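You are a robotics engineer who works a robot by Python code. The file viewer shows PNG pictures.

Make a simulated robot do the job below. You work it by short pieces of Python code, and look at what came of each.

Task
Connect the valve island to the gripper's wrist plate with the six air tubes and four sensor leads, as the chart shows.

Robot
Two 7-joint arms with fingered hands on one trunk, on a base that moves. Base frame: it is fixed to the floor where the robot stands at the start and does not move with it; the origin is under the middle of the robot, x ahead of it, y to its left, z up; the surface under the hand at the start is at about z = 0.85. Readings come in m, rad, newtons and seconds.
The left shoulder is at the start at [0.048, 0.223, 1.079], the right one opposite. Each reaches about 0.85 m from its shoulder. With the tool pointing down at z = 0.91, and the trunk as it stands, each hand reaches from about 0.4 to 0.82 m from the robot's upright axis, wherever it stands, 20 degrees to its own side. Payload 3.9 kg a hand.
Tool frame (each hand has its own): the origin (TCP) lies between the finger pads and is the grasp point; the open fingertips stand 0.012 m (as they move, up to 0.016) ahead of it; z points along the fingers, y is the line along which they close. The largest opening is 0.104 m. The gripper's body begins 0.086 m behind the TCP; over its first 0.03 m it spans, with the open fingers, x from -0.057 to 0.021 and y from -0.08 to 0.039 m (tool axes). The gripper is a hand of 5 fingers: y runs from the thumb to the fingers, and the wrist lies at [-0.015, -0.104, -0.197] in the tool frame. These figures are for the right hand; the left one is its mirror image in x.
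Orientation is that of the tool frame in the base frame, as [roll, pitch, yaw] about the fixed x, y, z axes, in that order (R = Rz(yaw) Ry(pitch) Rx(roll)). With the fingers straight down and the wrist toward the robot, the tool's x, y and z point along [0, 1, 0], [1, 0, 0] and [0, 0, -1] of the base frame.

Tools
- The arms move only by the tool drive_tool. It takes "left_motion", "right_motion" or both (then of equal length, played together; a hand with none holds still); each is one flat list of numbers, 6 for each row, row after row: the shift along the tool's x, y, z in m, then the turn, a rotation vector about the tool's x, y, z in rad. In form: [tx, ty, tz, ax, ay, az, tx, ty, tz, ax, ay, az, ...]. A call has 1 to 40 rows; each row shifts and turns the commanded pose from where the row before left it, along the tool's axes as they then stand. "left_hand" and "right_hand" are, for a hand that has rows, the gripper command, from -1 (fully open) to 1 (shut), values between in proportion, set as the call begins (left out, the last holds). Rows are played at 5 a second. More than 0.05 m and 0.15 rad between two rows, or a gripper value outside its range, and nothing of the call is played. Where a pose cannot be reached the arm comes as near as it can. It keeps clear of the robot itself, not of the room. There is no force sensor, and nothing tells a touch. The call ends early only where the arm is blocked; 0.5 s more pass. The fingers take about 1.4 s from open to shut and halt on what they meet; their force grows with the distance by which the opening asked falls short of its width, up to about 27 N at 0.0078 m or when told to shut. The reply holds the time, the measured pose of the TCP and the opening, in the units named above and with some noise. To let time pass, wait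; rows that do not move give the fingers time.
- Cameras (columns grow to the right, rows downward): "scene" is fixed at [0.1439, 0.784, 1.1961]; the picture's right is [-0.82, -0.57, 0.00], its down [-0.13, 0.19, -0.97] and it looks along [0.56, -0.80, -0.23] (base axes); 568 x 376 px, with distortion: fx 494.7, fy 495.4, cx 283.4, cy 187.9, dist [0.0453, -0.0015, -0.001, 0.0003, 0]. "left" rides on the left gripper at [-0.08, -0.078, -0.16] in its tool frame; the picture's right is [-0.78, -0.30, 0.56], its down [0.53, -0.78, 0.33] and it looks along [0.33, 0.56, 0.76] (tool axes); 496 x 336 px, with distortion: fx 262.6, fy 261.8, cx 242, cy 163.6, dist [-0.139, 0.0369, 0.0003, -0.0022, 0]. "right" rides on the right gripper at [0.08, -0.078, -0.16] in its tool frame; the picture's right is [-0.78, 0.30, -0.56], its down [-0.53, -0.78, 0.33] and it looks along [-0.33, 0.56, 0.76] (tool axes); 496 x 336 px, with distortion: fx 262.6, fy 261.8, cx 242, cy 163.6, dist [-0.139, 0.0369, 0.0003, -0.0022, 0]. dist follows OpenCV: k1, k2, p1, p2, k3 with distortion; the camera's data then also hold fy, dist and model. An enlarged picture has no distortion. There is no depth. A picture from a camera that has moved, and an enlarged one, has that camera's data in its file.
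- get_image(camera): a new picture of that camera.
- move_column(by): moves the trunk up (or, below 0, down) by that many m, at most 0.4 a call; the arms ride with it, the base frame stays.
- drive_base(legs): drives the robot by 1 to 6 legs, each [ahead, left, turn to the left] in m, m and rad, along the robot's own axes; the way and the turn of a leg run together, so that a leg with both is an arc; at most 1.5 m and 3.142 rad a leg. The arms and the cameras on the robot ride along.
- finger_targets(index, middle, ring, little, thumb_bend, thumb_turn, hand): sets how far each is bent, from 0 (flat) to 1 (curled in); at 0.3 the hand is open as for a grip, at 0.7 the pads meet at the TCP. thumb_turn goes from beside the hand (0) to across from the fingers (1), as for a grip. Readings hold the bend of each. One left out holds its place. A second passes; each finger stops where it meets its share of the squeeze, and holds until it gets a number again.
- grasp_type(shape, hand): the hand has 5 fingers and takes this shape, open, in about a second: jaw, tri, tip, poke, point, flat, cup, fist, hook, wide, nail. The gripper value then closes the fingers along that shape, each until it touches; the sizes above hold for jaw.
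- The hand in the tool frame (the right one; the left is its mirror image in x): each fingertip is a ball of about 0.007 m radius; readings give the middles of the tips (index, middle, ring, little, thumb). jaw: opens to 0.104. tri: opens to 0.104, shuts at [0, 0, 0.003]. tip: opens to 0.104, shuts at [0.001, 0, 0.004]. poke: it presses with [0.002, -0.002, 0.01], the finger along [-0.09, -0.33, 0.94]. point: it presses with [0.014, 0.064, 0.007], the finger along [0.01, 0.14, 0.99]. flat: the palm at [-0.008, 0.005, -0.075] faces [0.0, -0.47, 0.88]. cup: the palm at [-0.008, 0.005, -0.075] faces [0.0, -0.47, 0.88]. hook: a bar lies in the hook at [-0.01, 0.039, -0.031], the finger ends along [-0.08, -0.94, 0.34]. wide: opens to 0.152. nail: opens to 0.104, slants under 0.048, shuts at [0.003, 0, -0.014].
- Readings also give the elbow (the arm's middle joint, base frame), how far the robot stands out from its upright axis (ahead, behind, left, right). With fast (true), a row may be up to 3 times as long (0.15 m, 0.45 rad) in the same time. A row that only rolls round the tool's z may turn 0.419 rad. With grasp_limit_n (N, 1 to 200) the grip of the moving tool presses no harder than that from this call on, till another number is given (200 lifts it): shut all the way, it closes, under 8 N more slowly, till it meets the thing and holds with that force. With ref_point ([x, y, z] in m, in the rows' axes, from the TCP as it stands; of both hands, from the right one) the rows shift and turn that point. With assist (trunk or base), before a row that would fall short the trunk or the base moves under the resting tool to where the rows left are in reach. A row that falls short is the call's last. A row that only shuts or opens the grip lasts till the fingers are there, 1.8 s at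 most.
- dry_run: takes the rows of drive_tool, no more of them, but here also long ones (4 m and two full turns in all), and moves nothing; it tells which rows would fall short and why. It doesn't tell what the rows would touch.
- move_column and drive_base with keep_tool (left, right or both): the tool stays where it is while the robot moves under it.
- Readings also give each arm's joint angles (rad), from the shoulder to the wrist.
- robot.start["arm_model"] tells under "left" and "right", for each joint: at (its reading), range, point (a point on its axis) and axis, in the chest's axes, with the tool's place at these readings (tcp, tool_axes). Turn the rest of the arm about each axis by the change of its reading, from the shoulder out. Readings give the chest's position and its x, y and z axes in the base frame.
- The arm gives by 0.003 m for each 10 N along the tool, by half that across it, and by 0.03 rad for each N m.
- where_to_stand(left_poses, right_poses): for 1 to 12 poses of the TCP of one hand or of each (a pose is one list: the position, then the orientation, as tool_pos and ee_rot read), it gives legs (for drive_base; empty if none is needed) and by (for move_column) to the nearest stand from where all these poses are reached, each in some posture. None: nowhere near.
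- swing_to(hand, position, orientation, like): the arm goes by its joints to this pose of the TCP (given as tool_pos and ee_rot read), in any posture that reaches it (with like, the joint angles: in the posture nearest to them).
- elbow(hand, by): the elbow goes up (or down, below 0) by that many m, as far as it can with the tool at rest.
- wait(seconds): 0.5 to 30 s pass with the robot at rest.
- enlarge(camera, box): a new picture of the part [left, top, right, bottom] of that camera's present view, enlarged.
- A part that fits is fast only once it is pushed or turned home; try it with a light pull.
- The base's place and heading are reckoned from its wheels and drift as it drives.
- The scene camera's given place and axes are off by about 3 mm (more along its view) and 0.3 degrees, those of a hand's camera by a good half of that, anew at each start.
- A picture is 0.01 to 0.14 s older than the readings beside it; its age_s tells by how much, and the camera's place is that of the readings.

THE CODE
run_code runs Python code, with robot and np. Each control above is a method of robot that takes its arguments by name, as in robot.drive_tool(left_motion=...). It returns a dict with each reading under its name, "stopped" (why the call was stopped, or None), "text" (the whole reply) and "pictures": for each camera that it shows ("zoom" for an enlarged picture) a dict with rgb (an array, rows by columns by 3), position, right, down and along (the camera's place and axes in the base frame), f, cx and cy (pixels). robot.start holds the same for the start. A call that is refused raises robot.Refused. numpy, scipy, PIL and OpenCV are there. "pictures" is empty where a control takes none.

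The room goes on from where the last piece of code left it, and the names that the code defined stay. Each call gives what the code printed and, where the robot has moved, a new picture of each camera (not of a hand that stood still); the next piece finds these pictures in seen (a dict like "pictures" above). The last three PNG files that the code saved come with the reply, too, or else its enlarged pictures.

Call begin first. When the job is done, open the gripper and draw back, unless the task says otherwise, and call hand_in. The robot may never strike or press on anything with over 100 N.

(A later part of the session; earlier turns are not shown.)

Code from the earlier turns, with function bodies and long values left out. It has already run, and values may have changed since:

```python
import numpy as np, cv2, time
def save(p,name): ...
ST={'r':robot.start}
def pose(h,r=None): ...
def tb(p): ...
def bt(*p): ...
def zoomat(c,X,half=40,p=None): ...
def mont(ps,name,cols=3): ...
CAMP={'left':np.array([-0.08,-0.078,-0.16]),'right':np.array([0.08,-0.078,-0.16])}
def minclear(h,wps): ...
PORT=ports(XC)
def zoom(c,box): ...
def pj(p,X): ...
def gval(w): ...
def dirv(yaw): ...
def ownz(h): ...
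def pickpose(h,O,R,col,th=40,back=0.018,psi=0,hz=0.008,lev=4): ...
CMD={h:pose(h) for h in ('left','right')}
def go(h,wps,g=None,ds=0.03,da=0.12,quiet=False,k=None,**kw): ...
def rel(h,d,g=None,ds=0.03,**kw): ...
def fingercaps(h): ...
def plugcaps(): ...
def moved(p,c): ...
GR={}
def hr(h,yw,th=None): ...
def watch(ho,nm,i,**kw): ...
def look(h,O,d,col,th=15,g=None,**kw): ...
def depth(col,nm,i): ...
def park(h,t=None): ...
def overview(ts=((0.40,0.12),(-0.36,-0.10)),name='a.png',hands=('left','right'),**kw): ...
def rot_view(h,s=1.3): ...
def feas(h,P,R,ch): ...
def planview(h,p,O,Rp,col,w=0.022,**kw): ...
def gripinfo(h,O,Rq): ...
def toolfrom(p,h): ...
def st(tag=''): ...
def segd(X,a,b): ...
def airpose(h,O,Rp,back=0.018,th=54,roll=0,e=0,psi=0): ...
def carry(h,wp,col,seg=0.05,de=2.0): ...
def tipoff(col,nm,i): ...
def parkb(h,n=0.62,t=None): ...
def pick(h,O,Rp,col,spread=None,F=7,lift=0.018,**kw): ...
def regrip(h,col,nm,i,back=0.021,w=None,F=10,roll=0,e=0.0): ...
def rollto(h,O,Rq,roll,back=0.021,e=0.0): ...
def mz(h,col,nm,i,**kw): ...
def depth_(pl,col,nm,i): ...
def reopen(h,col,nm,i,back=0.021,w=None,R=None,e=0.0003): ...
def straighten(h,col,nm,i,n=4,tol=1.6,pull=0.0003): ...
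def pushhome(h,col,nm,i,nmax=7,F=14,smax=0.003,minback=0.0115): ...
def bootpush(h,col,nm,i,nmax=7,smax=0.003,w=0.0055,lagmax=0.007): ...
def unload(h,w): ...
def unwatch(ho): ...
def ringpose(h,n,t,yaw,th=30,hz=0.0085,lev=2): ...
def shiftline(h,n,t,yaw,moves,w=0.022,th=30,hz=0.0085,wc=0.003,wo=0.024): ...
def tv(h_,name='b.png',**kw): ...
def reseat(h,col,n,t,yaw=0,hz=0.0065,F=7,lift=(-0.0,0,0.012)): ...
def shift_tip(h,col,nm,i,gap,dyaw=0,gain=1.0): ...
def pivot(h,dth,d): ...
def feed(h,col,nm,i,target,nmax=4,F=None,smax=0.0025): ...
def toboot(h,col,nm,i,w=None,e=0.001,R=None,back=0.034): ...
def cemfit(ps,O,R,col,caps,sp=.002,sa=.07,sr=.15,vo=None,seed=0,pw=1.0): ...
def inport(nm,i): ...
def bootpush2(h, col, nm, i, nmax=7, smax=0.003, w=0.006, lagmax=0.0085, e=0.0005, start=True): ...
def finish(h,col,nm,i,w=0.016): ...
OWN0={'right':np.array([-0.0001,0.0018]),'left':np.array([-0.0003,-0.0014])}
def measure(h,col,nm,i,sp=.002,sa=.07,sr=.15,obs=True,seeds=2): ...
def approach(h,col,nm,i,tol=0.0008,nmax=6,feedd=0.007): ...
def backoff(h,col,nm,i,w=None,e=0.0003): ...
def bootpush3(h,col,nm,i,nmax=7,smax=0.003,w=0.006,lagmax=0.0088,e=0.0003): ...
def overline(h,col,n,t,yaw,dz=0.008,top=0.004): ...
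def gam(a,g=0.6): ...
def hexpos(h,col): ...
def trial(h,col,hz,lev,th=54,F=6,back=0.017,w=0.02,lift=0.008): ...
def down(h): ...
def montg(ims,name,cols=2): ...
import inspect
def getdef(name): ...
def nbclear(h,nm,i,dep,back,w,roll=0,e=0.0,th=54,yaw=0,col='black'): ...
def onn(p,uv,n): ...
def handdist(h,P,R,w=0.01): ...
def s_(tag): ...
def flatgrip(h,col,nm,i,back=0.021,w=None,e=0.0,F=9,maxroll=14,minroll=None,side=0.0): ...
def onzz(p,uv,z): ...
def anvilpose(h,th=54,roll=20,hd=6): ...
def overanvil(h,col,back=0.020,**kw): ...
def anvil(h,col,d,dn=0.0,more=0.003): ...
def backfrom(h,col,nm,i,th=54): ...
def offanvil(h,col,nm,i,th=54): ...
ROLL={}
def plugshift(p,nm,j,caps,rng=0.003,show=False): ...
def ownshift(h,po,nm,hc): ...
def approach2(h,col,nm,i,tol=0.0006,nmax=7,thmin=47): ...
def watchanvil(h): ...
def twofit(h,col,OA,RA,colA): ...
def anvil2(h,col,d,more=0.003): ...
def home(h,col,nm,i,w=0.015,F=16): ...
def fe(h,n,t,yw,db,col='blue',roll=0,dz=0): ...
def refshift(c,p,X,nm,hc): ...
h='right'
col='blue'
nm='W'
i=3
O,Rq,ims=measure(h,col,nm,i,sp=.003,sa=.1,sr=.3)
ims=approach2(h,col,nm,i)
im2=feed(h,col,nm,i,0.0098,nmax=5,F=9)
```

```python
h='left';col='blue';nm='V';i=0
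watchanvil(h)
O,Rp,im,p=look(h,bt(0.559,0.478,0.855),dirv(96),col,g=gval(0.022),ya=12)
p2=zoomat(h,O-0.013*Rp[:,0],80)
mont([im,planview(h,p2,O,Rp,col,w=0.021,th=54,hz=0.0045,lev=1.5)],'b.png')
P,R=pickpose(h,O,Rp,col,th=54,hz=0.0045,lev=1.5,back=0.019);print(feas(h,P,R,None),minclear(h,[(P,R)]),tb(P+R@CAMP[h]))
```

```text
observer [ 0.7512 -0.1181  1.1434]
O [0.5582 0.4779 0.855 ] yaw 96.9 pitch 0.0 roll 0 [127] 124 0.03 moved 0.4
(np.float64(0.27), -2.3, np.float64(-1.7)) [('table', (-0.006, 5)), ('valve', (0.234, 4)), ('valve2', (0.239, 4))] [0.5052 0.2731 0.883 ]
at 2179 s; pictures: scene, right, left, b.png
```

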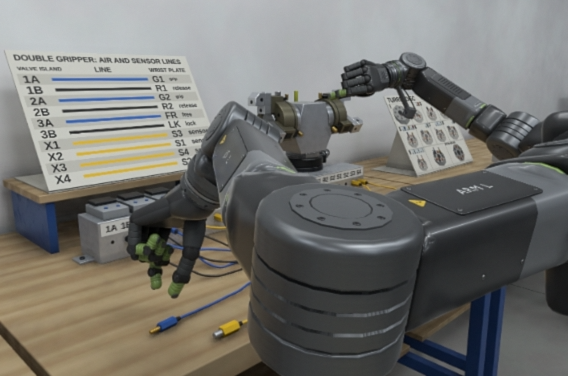

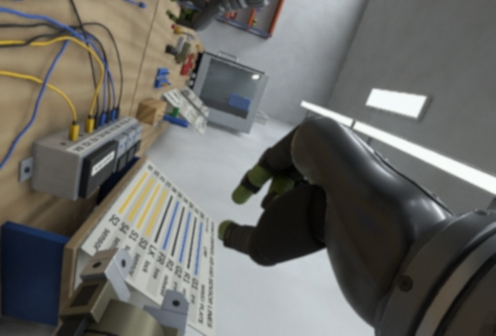

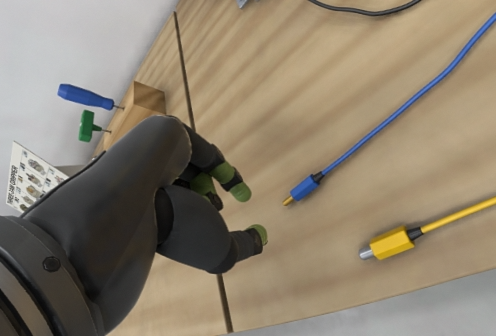

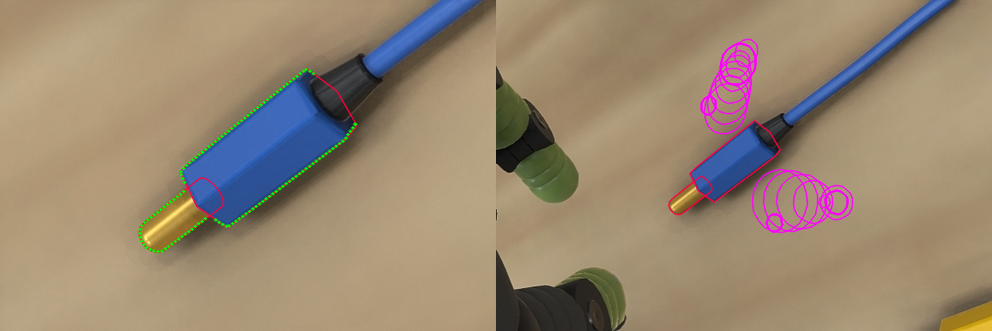

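```python
s=pick(h,O,Rp,col,w=0.021,back=0.0185,hz=0.0048,lev=2,th=51,lift=0.012,F=6)
carry(h,[(bt(0.60,0.44,0.905),hr(h,76,51)),(bt(0.68,0.35,0.935),hr(h,45,51)),(bt(0.75,0.22,0.955),hr(h,18,51))],col,seg=0.05,de=1.8)
save(gam(rot_view(h),0.8),'b.png')
```

```text
clear [('V1b', (192.1, 3)), ('V2b', (196.8, 3))] cam [0.5043 0.2754 0.8919]
left at [0.5615 0.4558 0.8603] err mm [-0.2  0.6 -4. ] deg [-0.3  0.3  0.1] w 0.0207
[0.5779 0.4612 0.8582] [0.5429 0.4576 0.8604] [1.37, 1.126, -1.487, 2.11, 0.312, -1.799, 0.744]
open: e 0.7 flat 28 pitch 3 yaw 1
closed: e 1.1 flat 27 pitch 3 yaw -1
hold 0.0238
lifted: e 2.5 flat -25 pitch 3 yaw -0
[0.581 0.448 0.887] e 2.5 flat -24 pitch 4 yaw -0 q6 -1.649
[0.6   0.44  0.905] e 2.6 flat -25 pitch 5 yaw -1 q6 -1.473
[0.627 0.41  0.915] e 2.5 flat -24 pitch 5 yaw -0 q6 -1.325
[0.653 0.38  0.925] e 2.5 flat -24 pitch 5 yaw 0 q6 -1.168
[0.68  0.35  0.935] e 2.5 flat -25 pitch 5 yaw -0 q6 -0.997
[0.703 0.307 0.942] e 2.5 flat -24 pitch 5 yaw -0 q6 -0.892
[0.726 0.263 0.948] e 2.6 flat -24 pitch 5 yaw 0 q6 -0.916
[0.75  0.22  0.955] e 2.5 flat -25 pitch 5 yaw 1 q6 -0.84
at 2199 s; pictures: scene, left, a.png, c.png, b.png
```

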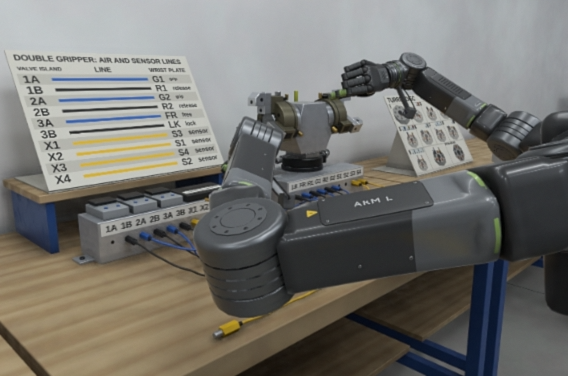

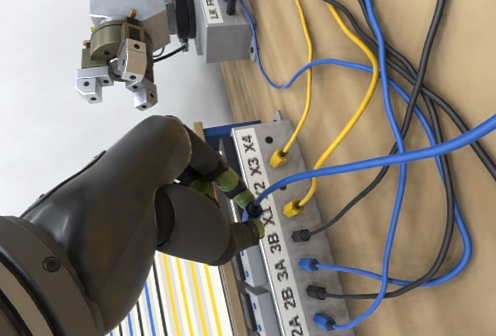

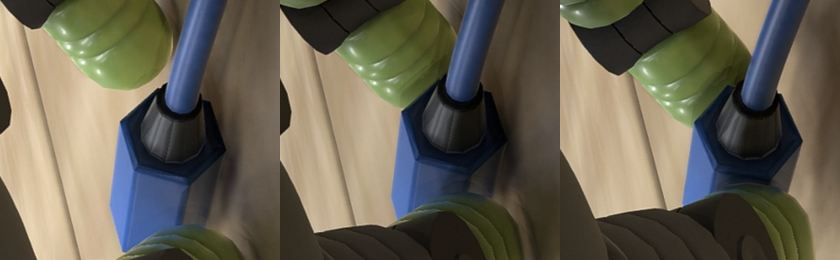

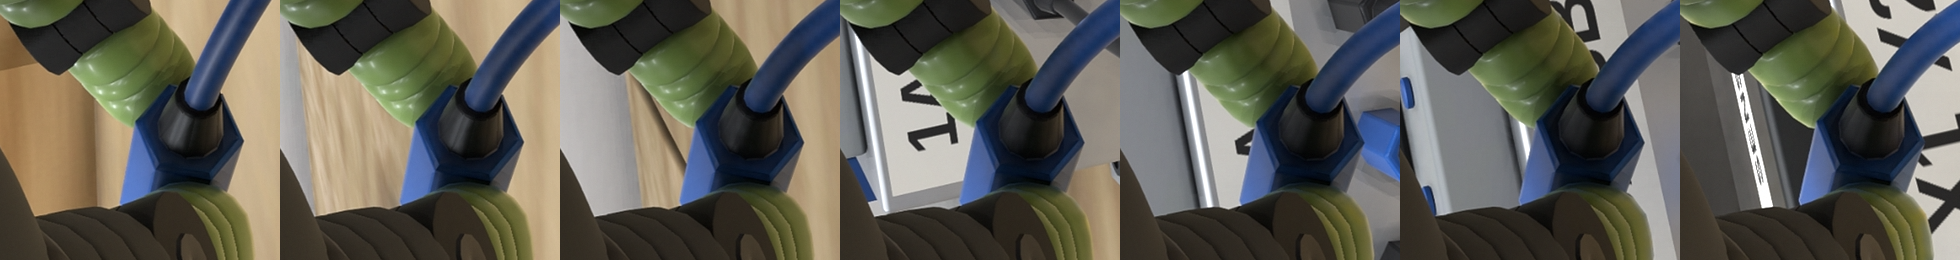

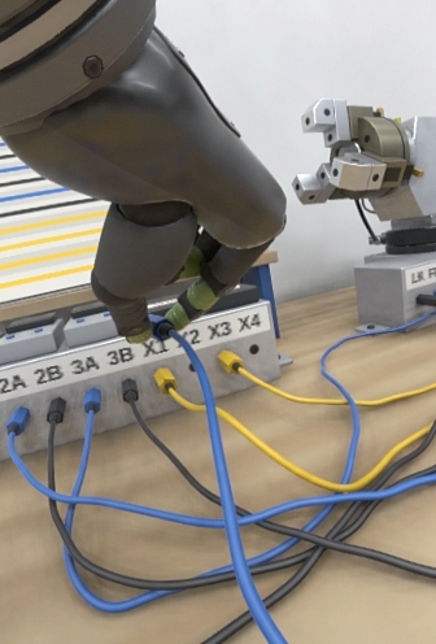

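```python
d,ims=overanvil(h,col,th=53,roll=17,hd=6);montg(ims,'b.png')
assert abs(d[0])<0.006 and abs(d[1])<0.006 and -0.02<d[2]<-0.008
d[2]+=0.0015
O,Rq=anvil(h,col,d,dn=0.001,more=0.003)
```

```text
hands 0.17612611933971117
[0.75  0.22  0.956] e 2.6 flat -25 pitch 5 yaw 2 q6 -0.838
[0.77  0.179 0.961] e 2.6 flat -25 pitch 5 yaw 2 q6 -0.925
[0.79  0.138 0.968] e 2.7 flat -25 pitch 5 yaw 1 q6 -1.016
right [-0.8  1.3] [9]
left [-1.6 -0.8] [9]
O [0.8803 0.1246 0.961 ] yaw 3.4 pitch 4.8 roll 14 [45, 103] [46, 103] [ 0. -0.  0.  0.] [75, 75]
grip: e 4.7 mm, off-flats -22 deg, back 18.3/19.6, sep 23.8
to anvil [ -0.8  -3.5 -11.8] back 19.0
near e 2.7 flat -27 pitch 6 yaw -0 hold 23.8 [1.6 0.3 0.9]
touch e 1.2 flat -18 pitch 4 yaw -0 hold 22.7 [-1.4 -0.2 -1.1]
eased e 0.7 flat -10 pitch 4 yaw 3 hold 25.0 [-1.  -0.4  0.7]
down e -0.2 flat -9 pitch 3 yaw 5 hold 25.0 [ 0.1 -1.4 -2.3]
right [-1.   1.3] [9]
left [-1.2 -1.5] ['p8']
O [0.88   0.1216 0.951 ] yaw 0.9 pitch 0.9 roll -3 [59, 98] [63, 98] [ 0.  0.  0. -0.] [79, 79]
grip: e 1.7 mm, off-flats -5 deg, back 19.5/20.6, sep 25.0
at 2209 s; pictures: scene, left, b.png, c.png, a.png
```

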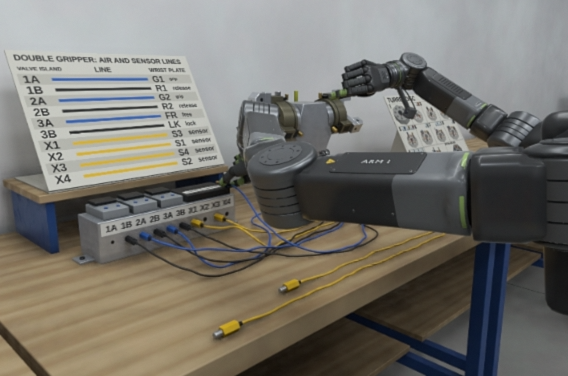

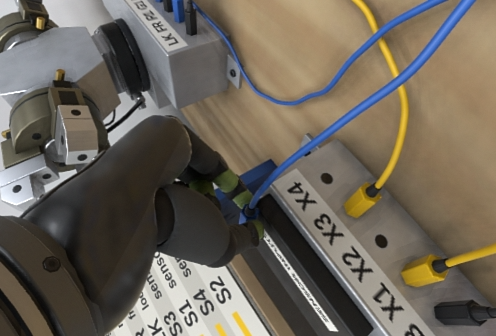

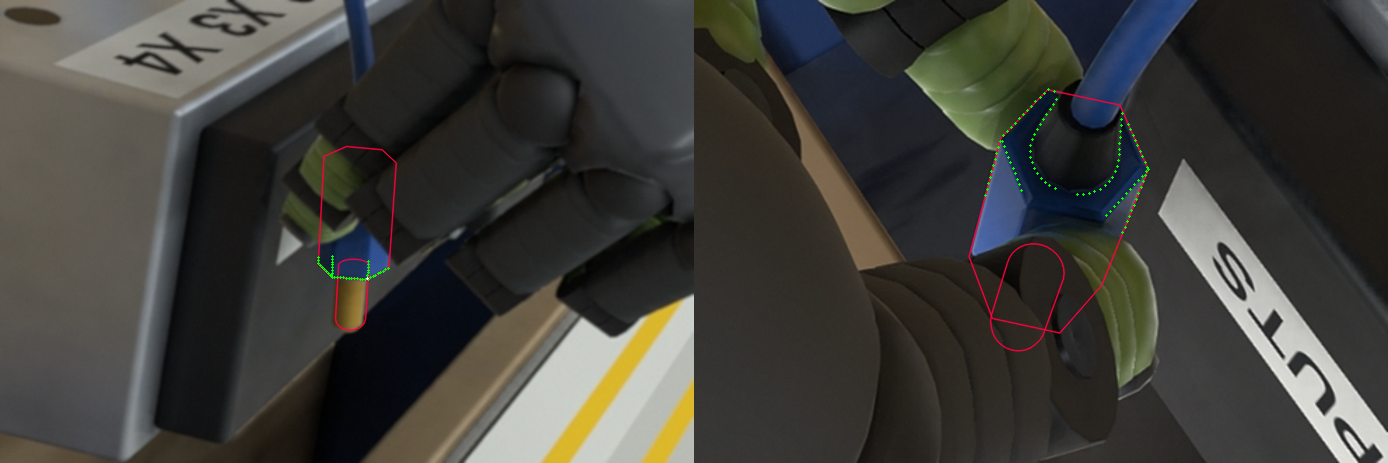

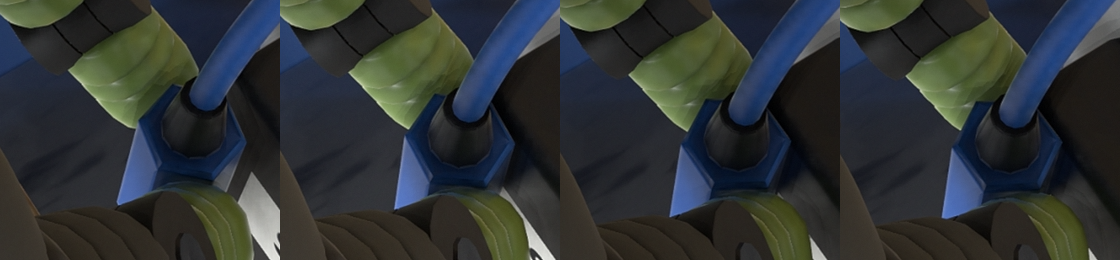

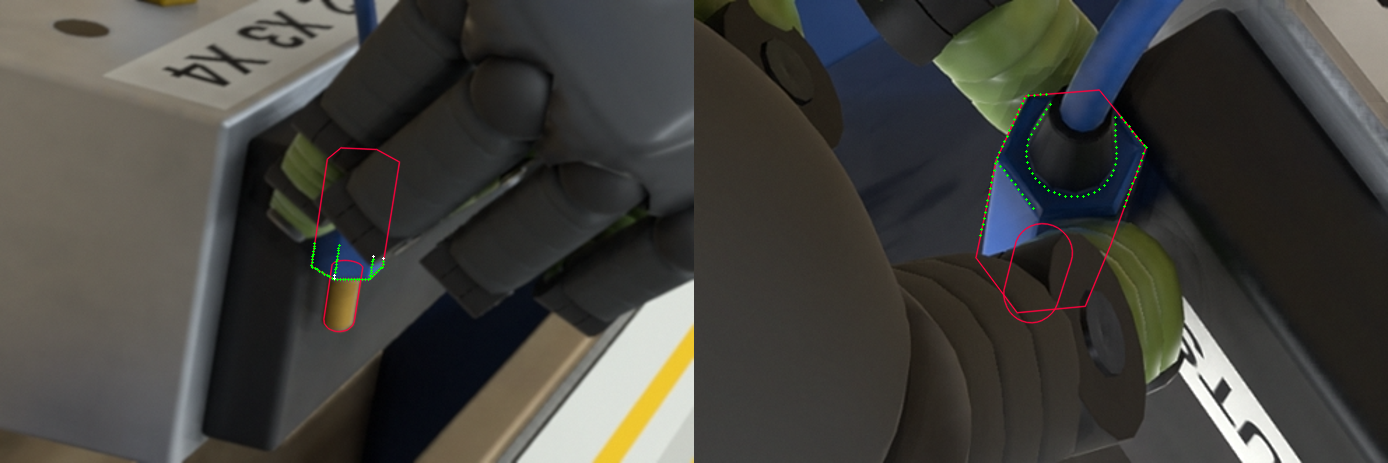

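```python
rel(h,(0,-0.001,-0.001),ds=0.0015,k=0,quiet=True);print(np.round(hexpos(h,col)[:4],1))
offanvil(h,col,nm,i,53)
watch('right',nm,i,az=64)
go(h,[(bt(0.783,0.402,0.890),hr(h,0,53))],ds=0.008,da=0.05,k=0,quiet=True)
O,Rq,ims=measure(h,col,nm,i,sp=.003,sa=.1,sr=.3);gripinfo(h,O,Rq);montg(ims,'a.png');save(gam(rot_view(h),0.8),'b.png')
```

```text
[-0.8 -9.6  3.3  4.7]
up [ 0.1 -5.3  4.2  0.8] 0.021241939647781698
[0.814 0.124 0.971] e -0.7 flat -8 pitch 7 yaw 0 q6 -0.948
[0.785 0.134 0.968] e -0.8 flat -8 pitch 8 yaw -0 q6 -0.93
[0.782 0.188 0.96 ] e -0.8 flat -7 pitch 8 yaw -1 q6 -0.876
[0.778 0.242 0.951] e -0.6 flat -7 pitch 8 yaw -1 q6 -0.827
[0.775 0.295 0.942] e -0.4 flat -6 pitch 7 yaw -1 q6 -0.826
[0.771 0.349 0.934] e -0.4 flat -6 pitch 7 yaw -2 q6 -0.866
[0.768 0.402 0.925] e -0.4 flat -6 pitch 7 yaw -2 q6 -0.955
[0.768 0.402 0.892] e -0.5 flat -6 pitch 7 yaw -2 q6 -0.906
right at [0.783  0.2726 1.0617] err mm [2.5 5.6 1.3] deg [ 0.1 -0.  -0. ] w 0.013
own: no holes | obs holes [-1.4  1.2] [0]
O [0.8049 0.4056 0.8872] yaw 0.2 pitch 3.7 roll -27 tip-hole mm [-25.8   3.3   1.5] good [96, 128] [96, 130] [-0.2  0.1 -0.  -0. ] score [122, 122] spread 0.0
tips in plug [-19.1 -12.8  -0.2] [-19.6  10.4   0.8] w 0.0062
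grip: e 1.5 mm, off-flats -0 deg, back 17.4/17.8, sep 23.2
at 2234 s; pictures: scene, right, left, c.png, a.png, b.png
```

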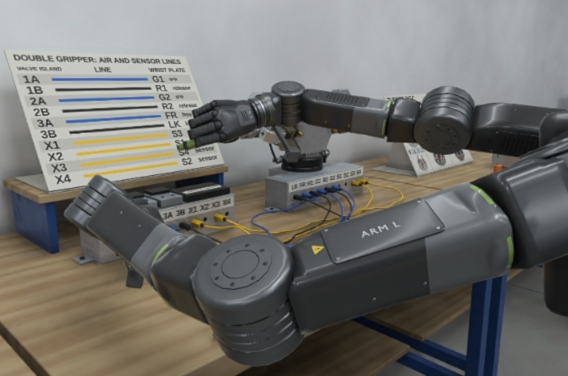

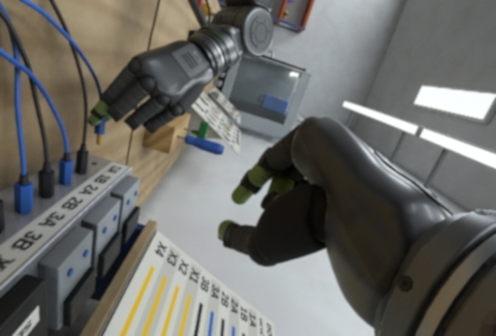

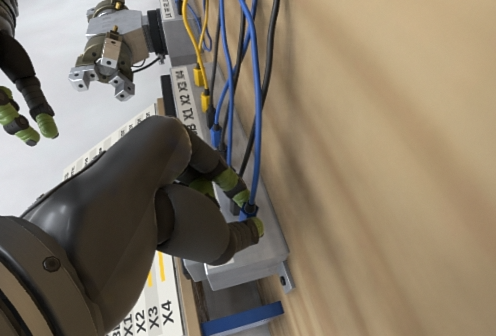

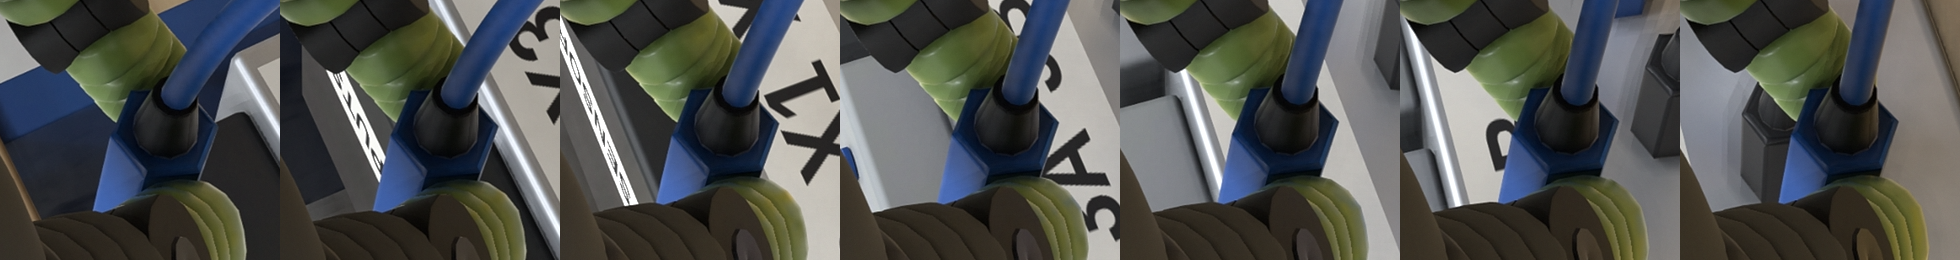

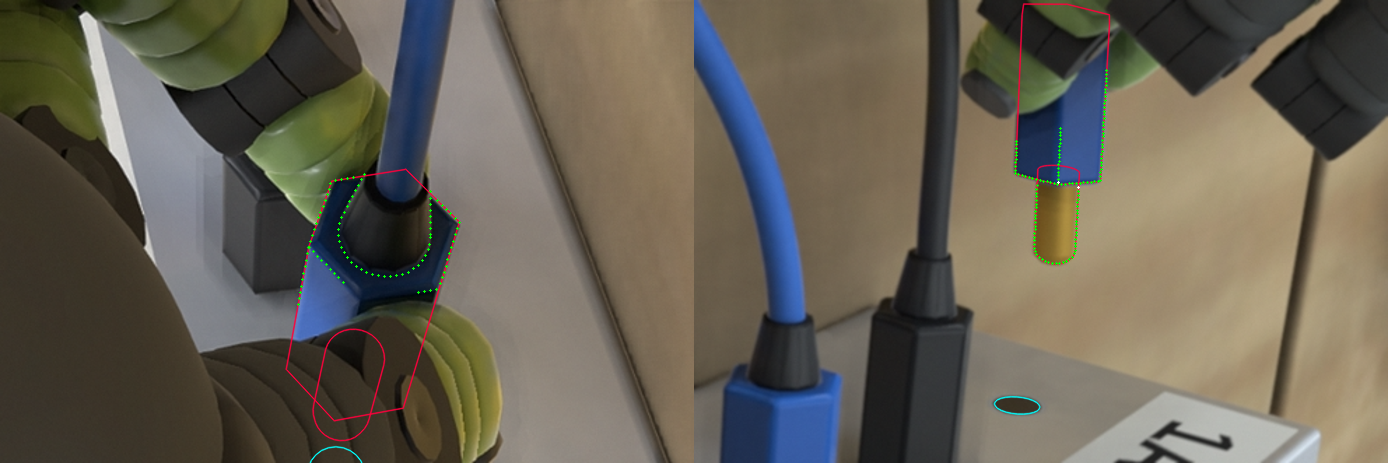

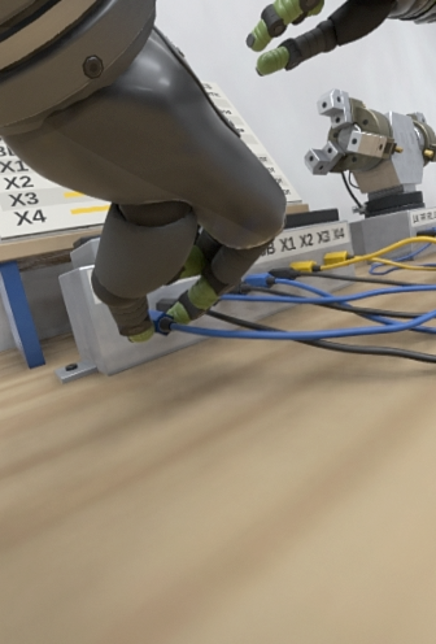

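```python
exec(inspect.getsource(plugshift).replace('len(E)<60','len(E)<ST.get("minE",60)'))
ST['minE']=25;ROLL['V',1]=np.radians(-24)
po=ownz(h);P_,R_=toolfrom(po,h);o,r=GR[h];Oq=P_+R_@o;Rr=R_@r
hc=fingercaps(h)+plugcaps()+[(Oq-Rr[:,0]*.03,Oq+Rr[:,0]*0.008,0.008)]
ps=plugshift(moved(po,OWN0[h]),'V',1,hc,show=True);print(ps and ps[0]+OWN0[h])
q=zoom(h,[190,225,310,305]);q=moved(q,(ps[0] if ps else 0)+OWN0[h]);im=q['rgb'].copy()
c=tb(PORT['V'][0]);print(c)
for a,b in (((c[0],c[1]+0.0239,0.8485),(c[0],c[1]+0.0239,0.928)),((c[0],c[1]+0.0239,0.8505),(c[0],c[1]-0.03,0.8505))):
    uv=pj(q,np.array([bt(np.array(a)+(np.array(b)-np.array(a))*f) for f in np.linspace(0,1,25)]))
    for u in uv: cv2.circle(im,(int(round(u[0])),int(round(u[1]))),1,(255,0,0),-1)
mont([ST['dbg'] if ps else po,cv2.resize(im,None,fx=1.4,fy=1.4)],'a.png',2)
```

```text
None
[0.8464 0.4023 0.8867]
at 2234 s; pictures: a.png
```

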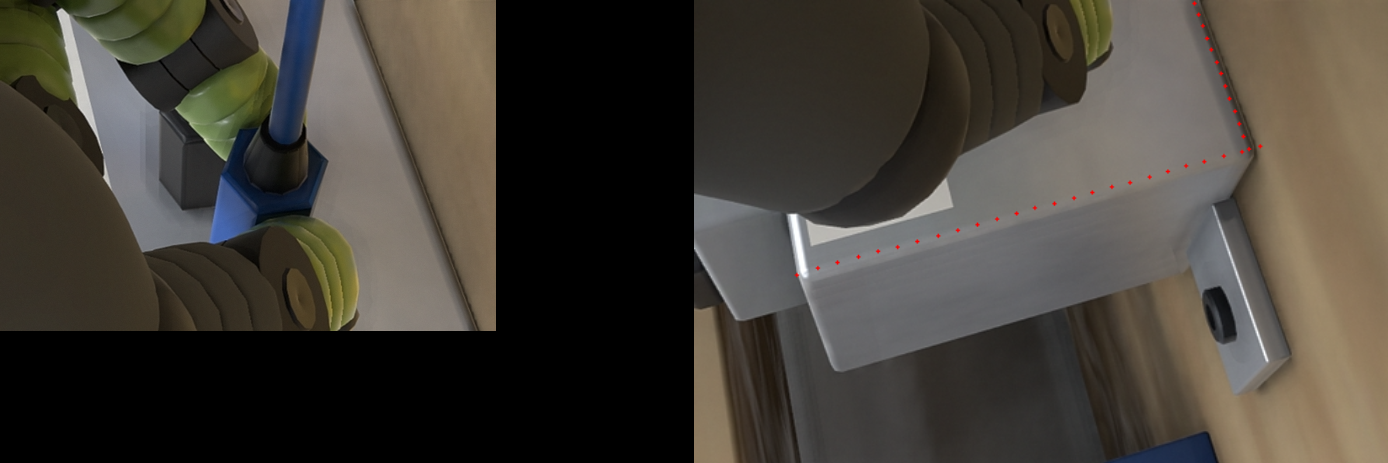

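```python
ST['minE']=60;OWNsave=OWN0['left'].copy();OWN0['left']=np.array([-0.0005,-0.0002])
ims=approach2(h,col,nm,i);montg(ims,'a.png')
assert depth(col,nm,i)>0.0018
inport(nm,i);mz(h,col,nm,i);im2=feed(h,col,nm,i,0.0098,nmax=5,F=9);montg(ims+im2,'a.png')
```

```text
yaw 0.4 pitch 3.8 roll -27 tip-hole mm [-26.    2.8   1.7] good [103, 128] [103, 130] [ 0.4 -0.4  0.1  0. ] score [125] | [-19.  -12.2  -0.4] [-19.3  11.    0.6] w 0.0062 own: no holes | obs holes [-1.4  1. ] [0]
yaw 0.4 pitch 1.0 roll -28 tip-hole mm [-3.2 -0.6  0.5] good [93, 105] [93, 106] [ 0.5 -0.4  0.1  0. ] score [103] | [-19.5 -12.   -0.5] [-20.4  11.8  -0.4] w 0.0062 own: no holes | obs holes [-1.3  1. ] [0]
yaw 0.5 pitch 0.5 roll -28 tip-hole mm [-2.2 -1.2  0.4] good [91, 111] [91, 112] [-0.1 -0.  -0.  -0. ] score [102] | [-18.9 -12.1   0.1] [-19.7  11.8   0.2] w 0.0062 own: no holes | obs holes [-1.3  1.2] [0]
yaw 0.7 pitch 0.7 roll -28 tip-hole mm [-1.4  0.1 -0.3] good [115, 107] [115, 108] [ 0.6 -0.4  0.1  0. ] score [112] | [-19.6 -12.   -0.5] [-20.4  11.8  -0.4] w 0.0062 own: no holes | obs holes [-1.3  1.1] [0]
yaw 0.7 pitch 1.1 roll -29 tip-hole mm [ 1.7 -0.7  0.4] good [103, 95] [103, 97] [ 1.  -0.8  0.1  0.1] score [101] | [-20.6 -11.8  -0.8] [-21.4  12.   -0.7] w 0.0062 own: no holes | obs holes [-1.4  0.5] [1, 2]
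yaw -1.5 pitch 2.5 roll -28 tip-hole mm [ 4.  -0.1  0.4] good [95, 90] [95, 91] [ 0.3 -0.4  0.   0. ] score [98] | [-19.7 -11.6   0. ] [-21.3  12.2   0.1] w 0.0062 own: no holes | obs holes [-1.4  0.5] [1, 2]
IN
yaw -1.4 pitch 2.1 roll -27 tip-hole mm [ 4.  -0.   0.1] good [96, 88] [96, 90] [ 0.4 -0.3  0.3  0. ] score [97] | [-19.7 -11.5   0. ] [-21.3  12.3   0.1] w 0.0062 own: no holes | obs holes [-1.4  0.5] [1, 2]
yaw -1.1 pitch 0.6 roll -26 tip-hole mm [ 5.3 -0.1  0. ] good [116, 81] [116, 82] [-0.2 -0.9  0.4  0.1] score [101] | [-18.9 -12.7  -0.4] [-19.3  10.5   1.8] w 0.007 own: no holes | obs holes [-1.4  0.5] [1, 2]
>> depth 5.3 lag -1.4 hold 23.3 e 0.9 back 16.1
yaw 0.5 pitch 0.5 roll -27 tip-hole mm [7.2 0.  0. ] good [105, 78] [105, 80] [-0.5 -1.1  0.3  0.2] score [94] | [-20.4 -11.5  -0.1] [-18.8   9.7   1.3] w 0.0062 own: no holes | obs holes [-1.6  0.6] [1, 2]
>> depth 7.2 lag 0.3 hold 21.3 e 0.4 back 17.0
yaw -1.6 pitch 0.6 roll -26 tip-hole mm [ 9.2 -0.2  0.1] good [106, 69] [106, 70] [-0.2  0.3  0.3 -0.1] score [93] | [-19.3 -10.3  -0.1] [-18.4  11.    1.3] w 0.0062 own: no holes | obs holes [-1.4  0.6] [1, 2]
>> depth 9.2 lag 0.9 hold 21.3 e 1.1 back 17.0
yaw -1.8 pitch 0.3 roll -28 tip-hole mm [10.2 -0.3  0. ] good [85, 68] [85, 69] [0.4 0.2 0.5 0. ] score [84] | [-19.2  -9.9  -0.5] [-20.   11.8   0.5] w 0.0063 own: no holes | obs holes [-0.4  1.2] [1, 2]
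>> depth 10.2 lag 2.3 hold 21.8 e 0.7 back 17.8
at 2241 s; pictures: scene, left, a.png
```

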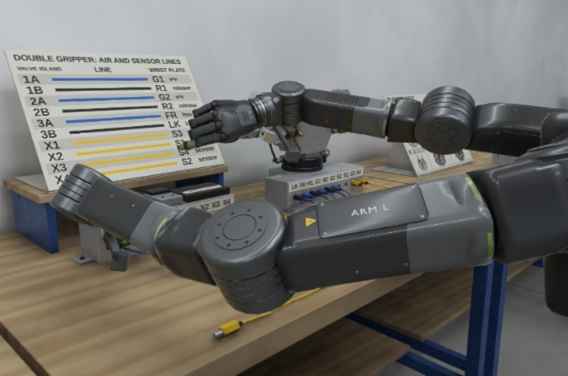

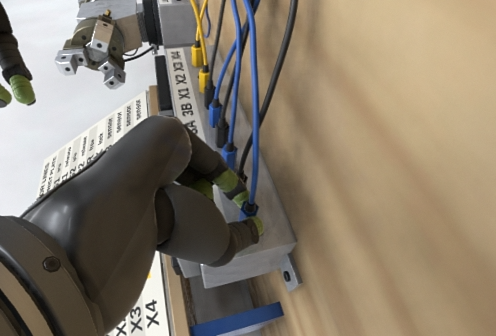

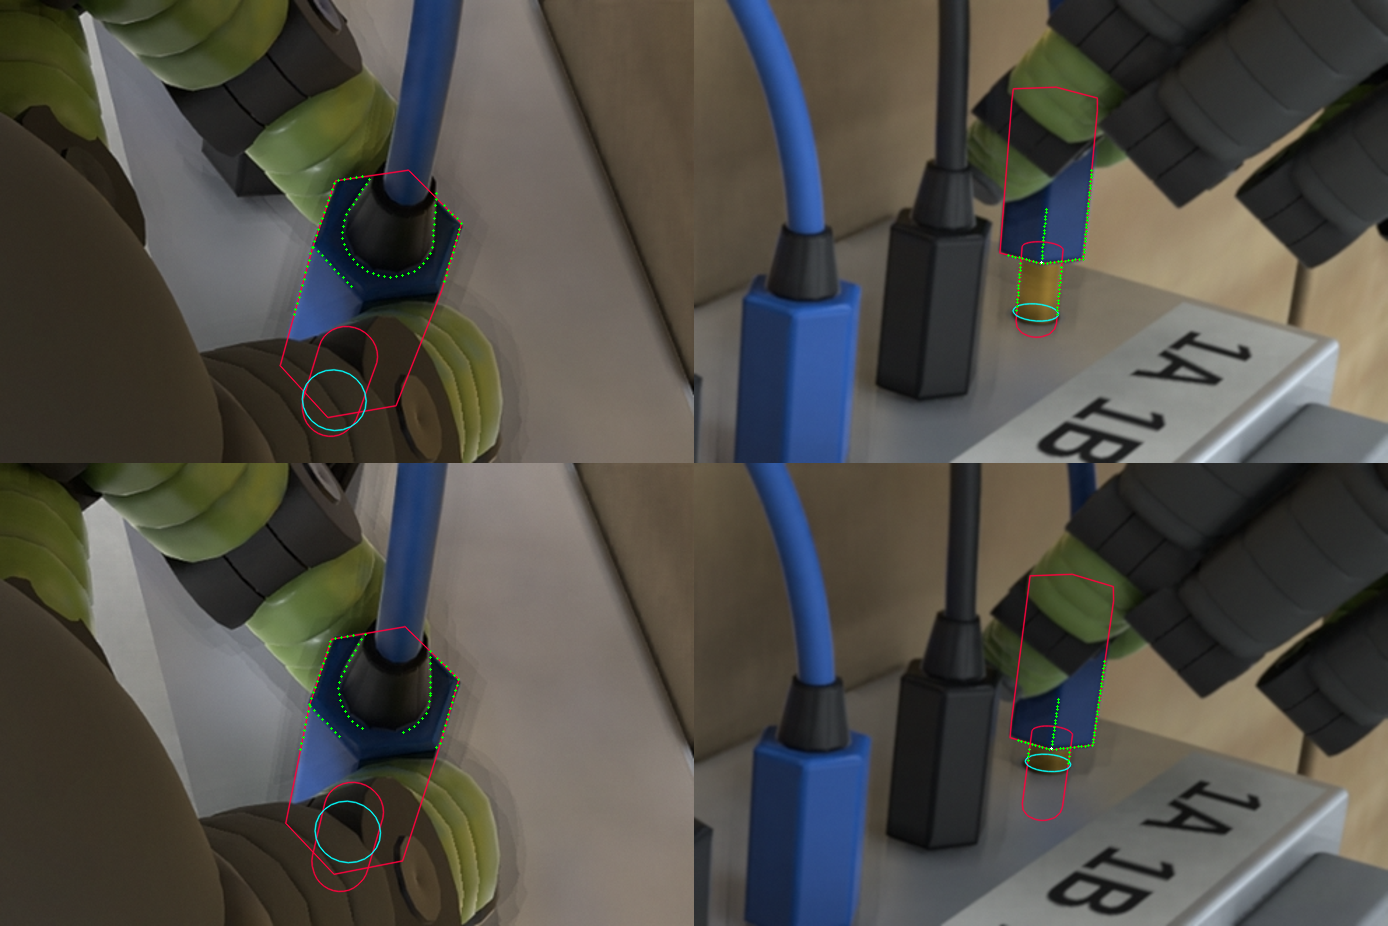

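```python
print(ST['r']['left_joint angles'])
ok=home(h,col,nm,i);OWN0['left']=OWNsave
if ok: unwatch('right');park('left');ps=overview(name='b.png')
```

```text
[1.353, 0.723, -0.85, 0.738, 1.925, -1.082, -2.168]
yaw 0.8 pitch -0.1 roll -22 tip-hole mm [11.5  0.1 -0. ] good [94, 52] [94, 55] [-0.2 -0.6  0.4 -0.1] score [74] | [-17.5 -10.5  -1.2] [-18.1   9.4   2. ] w 0.0061 own: no holes | obs holes [-0.4  1.1] [1, 2]
>> remaining 4.2 lag 2.8 hold 20.2 e 1.1 back 16.6
yaw 1.0 pitch 1.4 roll -23 tip-hole mm [14.3  0.2  0.3] good [105, 53] [105, 54] [ 0.1 -0.7  0.2  0.2] score [79] | [-18.4 -10.1  -1.7] [-18.9   9.9   1.5] w 0.0063 own: no holes | obs holes [-0.4  1.1] [1, 2]
>> remaining 1.4 lag 2.6 hold 20.2 e -0.4 back 16.1
left at [0.8272 0.4014 0.8902] err mm [4.5 0.  1.4] deg [-0.1 -0.3  0.5] w 0.0063
yaw 1.7 pitch -0.1 roll -23 tip-hole mm [15.6  0.4 -0. ] good [102, 53] [102, 54] [-0.5 -1.   0.4  0.2] score [77] | [-17.9 -11.   -1.2] [-18.6   9.4   2.1] w 0.0063 own: no holes | obs holes [-0.3  1.1] [1, 2]
>> remaining 0.1 lag 4.5 hold 20.6 e 0.2 back 16.7
left at [0.8276 0.4015 0.8901] err mm [ 5.3 -0.   1.5] deg [-0.1 -0.3  0.5] w 0.0063
left None
right None
V 0 O [0.8468 0.4013 0.8875] yaw -0.4 pitch -0.1 roll -22 front-face mm [ 0.4 -1.   0.8] [218, 174] [229, 189] [ 1.  -1.2  1.   1.5]
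{'V': {6: 'yellow', 4: 'blue', 8: 'yellow', 3: 'black', 5: 'black', 1: 'black', 2: 'blue', 0: 'blue'}, 'W': {1: 'blue', 9: 'yellow', 8: 'yellow', 4: 'black', 2: 'black', 0: 'black', 5: 'blue', 3: 'blue'}}
right at [0.7491 0.2438 1.0627] err mm [ 3.5  8.5 -1.3] deg [ 0.1  0.1 -0.1] w 0.013
[1.555, -0.08, -0.962, 0.866, 1.833, -0.791, -2.021]
Traceback (most recent call last):
  File "code333", line 3, in <module>
    if ok: unwatch('right');park('left');ps=overview(name='b.png')
           ~~~~~~~^^^^^^^^^
  File "code173", line 2, in unwatch
    P,R=CMD[ho];p=tb(P);ggo(ho,[(bt(0.72,p[1]+(0.05 if ho=='left' else -0.05),1.06),R),(bt(0.70,0.25 if ho=='left' else -0.22,1.05),graspR(ho,dirv(25 if ho=='left' else -25),25))],ds=0.04,da=0.14)
                        ~~~^^^^^^^^^^^^^^^^^^^^^^^^^^^^^^^^^^^^^^^^^^^^^^^^^^^^^^^^^^^^^^^^^^^^^^^^^^^^^^^^^^^^^^^^^^^^^^^^^^^^^^^^^^^^^^^^^^^^^^^^^^^^^^^^^^^^^^^^^^^^^^^^^^^^^^^^^^^^^^^^^^^^^^^^^
RuntimeError: fell short
at 2250 s; pictures: scene, right, left, c.png, a.png
```

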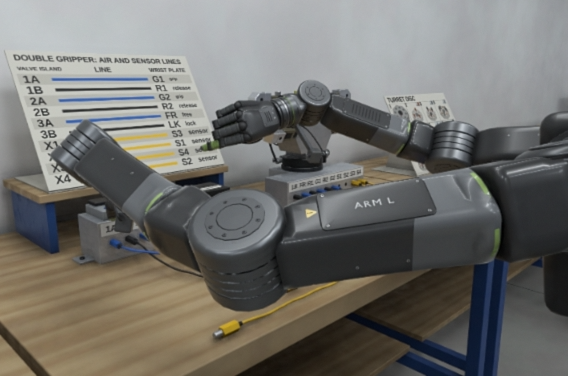

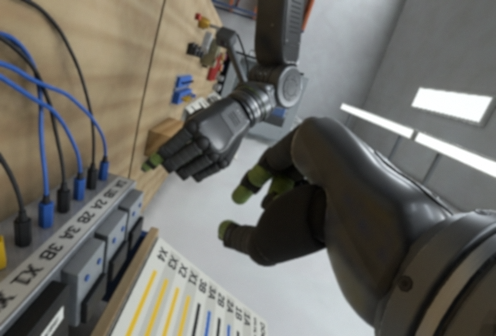

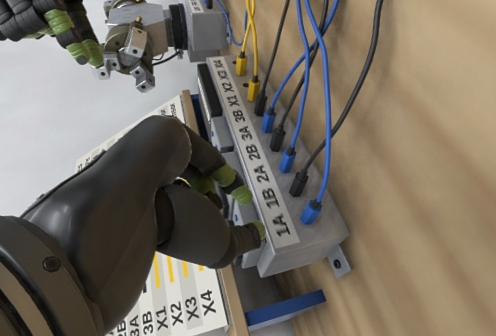

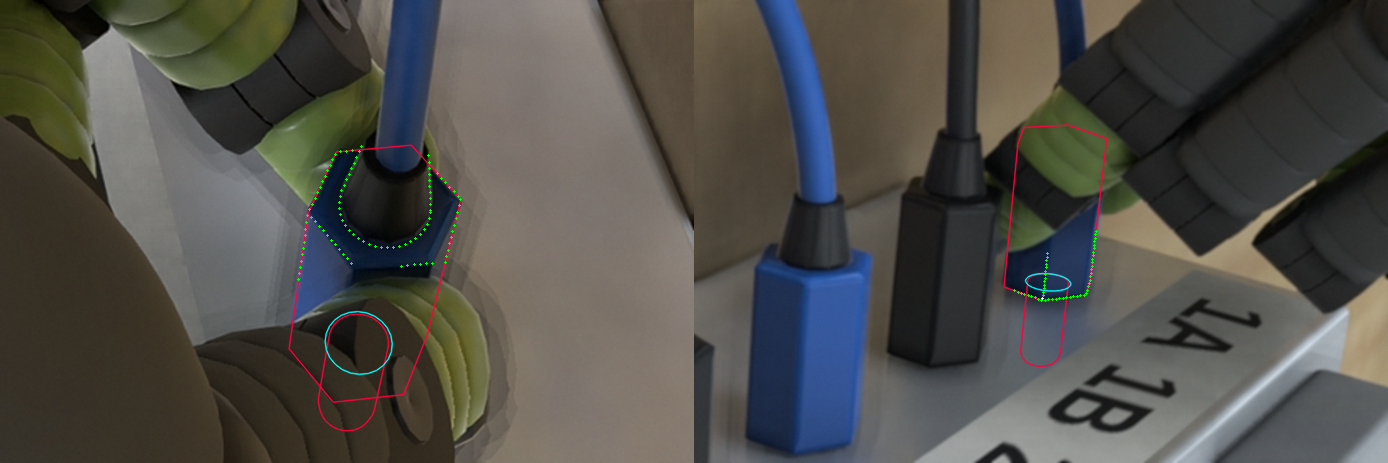

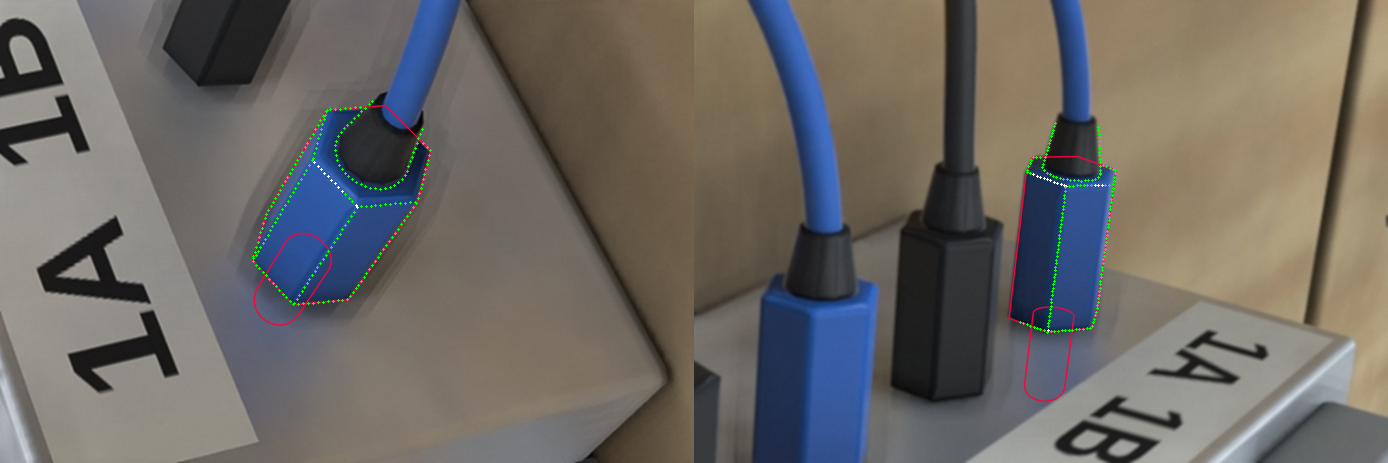

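```python
CMD['right']=pose('right');rel('right',(0.02,-0.12,0.0),quiet=True)
unwatch('right');park('left');ps=overview(name='b.png')
```

```text
at 2273 s; pictures: scene, right, left, b.png
```

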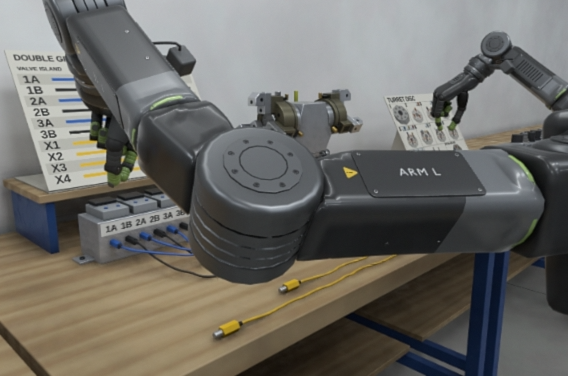

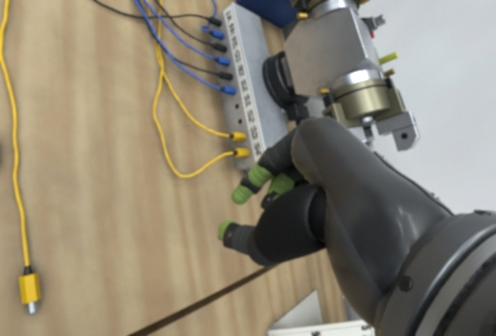

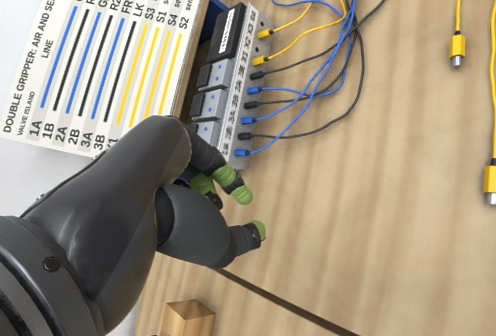

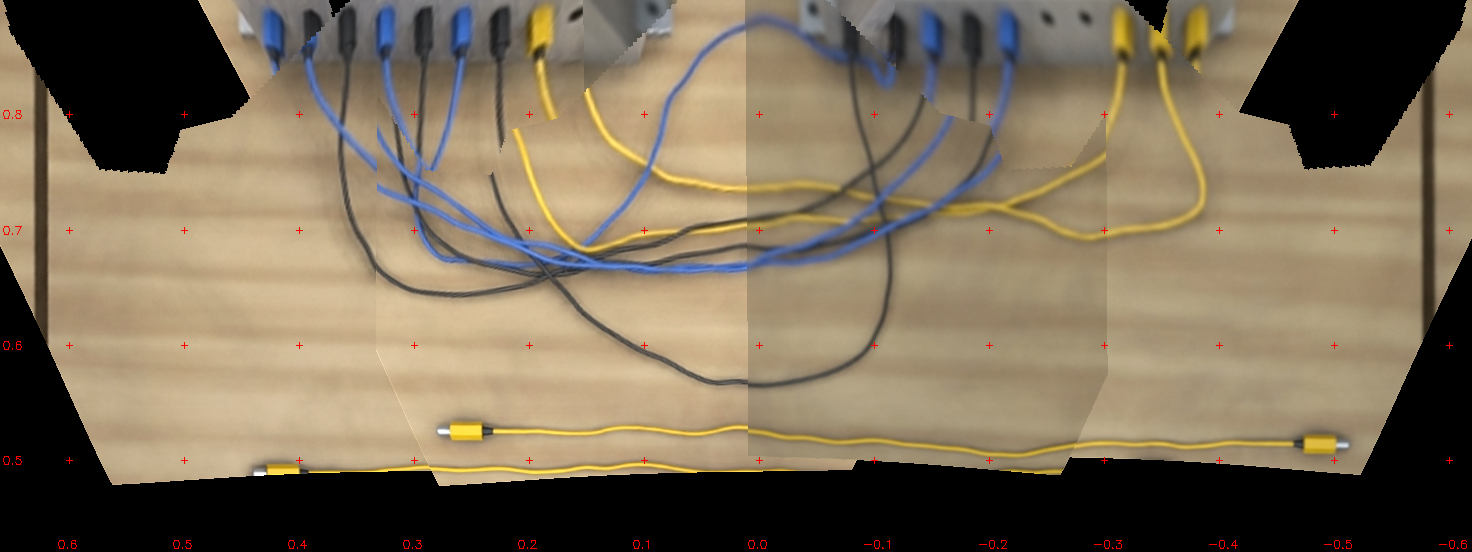

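```python
for f in ['backoff','bootpush3']: print(getdef(f))
h='left';col='yellow';nm='V';i=9
parkb('right',n=0.66,t=-0.30)
O,Rp,im,p=look(h,bt(0.525,0.268,0.856),dirv(90),col,g=gval(0.024),ya=12)
p2=zoomat(h,O-0.013*Rp[:,0],80)
mont([im,planview(h,p2,O,Rp,col,w=0.024,th=54,hz=0.0055,lev=2)],'b.png')
for psi in (0,-5):
    P,R=pickpose(h,O,Rp,col,th=53,hz=0.0055,lev=2,back=0.018,psi=psi);print(feas(h,P,R,None),minclear(h,[(P,R)]),tb(P+R@CAMP[h]))
```

```text
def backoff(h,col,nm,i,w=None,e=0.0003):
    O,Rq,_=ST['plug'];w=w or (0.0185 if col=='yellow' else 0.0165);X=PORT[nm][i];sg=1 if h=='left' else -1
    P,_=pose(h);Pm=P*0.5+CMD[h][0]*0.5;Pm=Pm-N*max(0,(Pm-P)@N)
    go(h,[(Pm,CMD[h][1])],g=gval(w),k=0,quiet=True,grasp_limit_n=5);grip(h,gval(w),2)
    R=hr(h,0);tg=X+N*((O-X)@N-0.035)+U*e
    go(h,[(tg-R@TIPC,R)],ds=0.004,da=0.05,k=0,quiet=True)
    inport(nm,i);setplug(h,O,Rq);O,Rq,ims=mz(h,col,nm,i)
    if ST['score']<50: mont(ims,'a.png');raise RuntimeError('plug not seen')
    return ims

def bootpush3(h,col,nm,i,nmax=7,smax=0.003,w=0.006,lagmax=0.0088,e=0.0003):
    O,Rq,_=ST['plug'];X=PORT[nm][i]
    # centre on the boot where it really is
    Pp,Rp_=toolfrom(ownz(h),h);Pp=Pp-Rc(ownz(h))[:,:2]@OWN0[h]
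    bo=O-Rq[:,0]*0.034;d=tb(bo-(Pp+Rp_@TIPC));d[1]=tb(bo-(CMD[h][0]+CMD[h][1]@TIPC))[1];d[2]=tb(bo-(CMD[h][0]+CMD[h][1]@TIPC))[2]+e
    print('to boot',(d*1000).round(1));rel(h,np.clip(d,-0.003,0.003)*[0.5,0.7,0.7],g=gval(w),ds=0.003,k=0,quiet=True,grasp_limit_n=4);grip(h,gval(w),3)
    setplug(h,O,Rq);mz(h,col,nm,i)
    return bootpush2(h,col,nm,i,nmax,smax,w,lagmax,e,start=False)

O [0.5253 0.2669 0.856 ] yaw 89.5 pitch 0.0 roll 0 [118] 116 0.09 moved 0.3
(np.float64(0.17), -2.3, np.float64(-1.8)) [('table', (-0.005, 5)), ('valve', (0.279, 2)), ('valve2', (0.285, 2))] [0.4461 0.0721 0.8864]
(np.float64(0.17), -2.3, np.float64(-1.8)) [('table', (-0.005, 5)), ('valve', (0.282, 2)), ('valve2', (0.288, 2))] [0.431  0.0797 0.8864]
at 2281 s; pictures: scene, right, left, b.png
```

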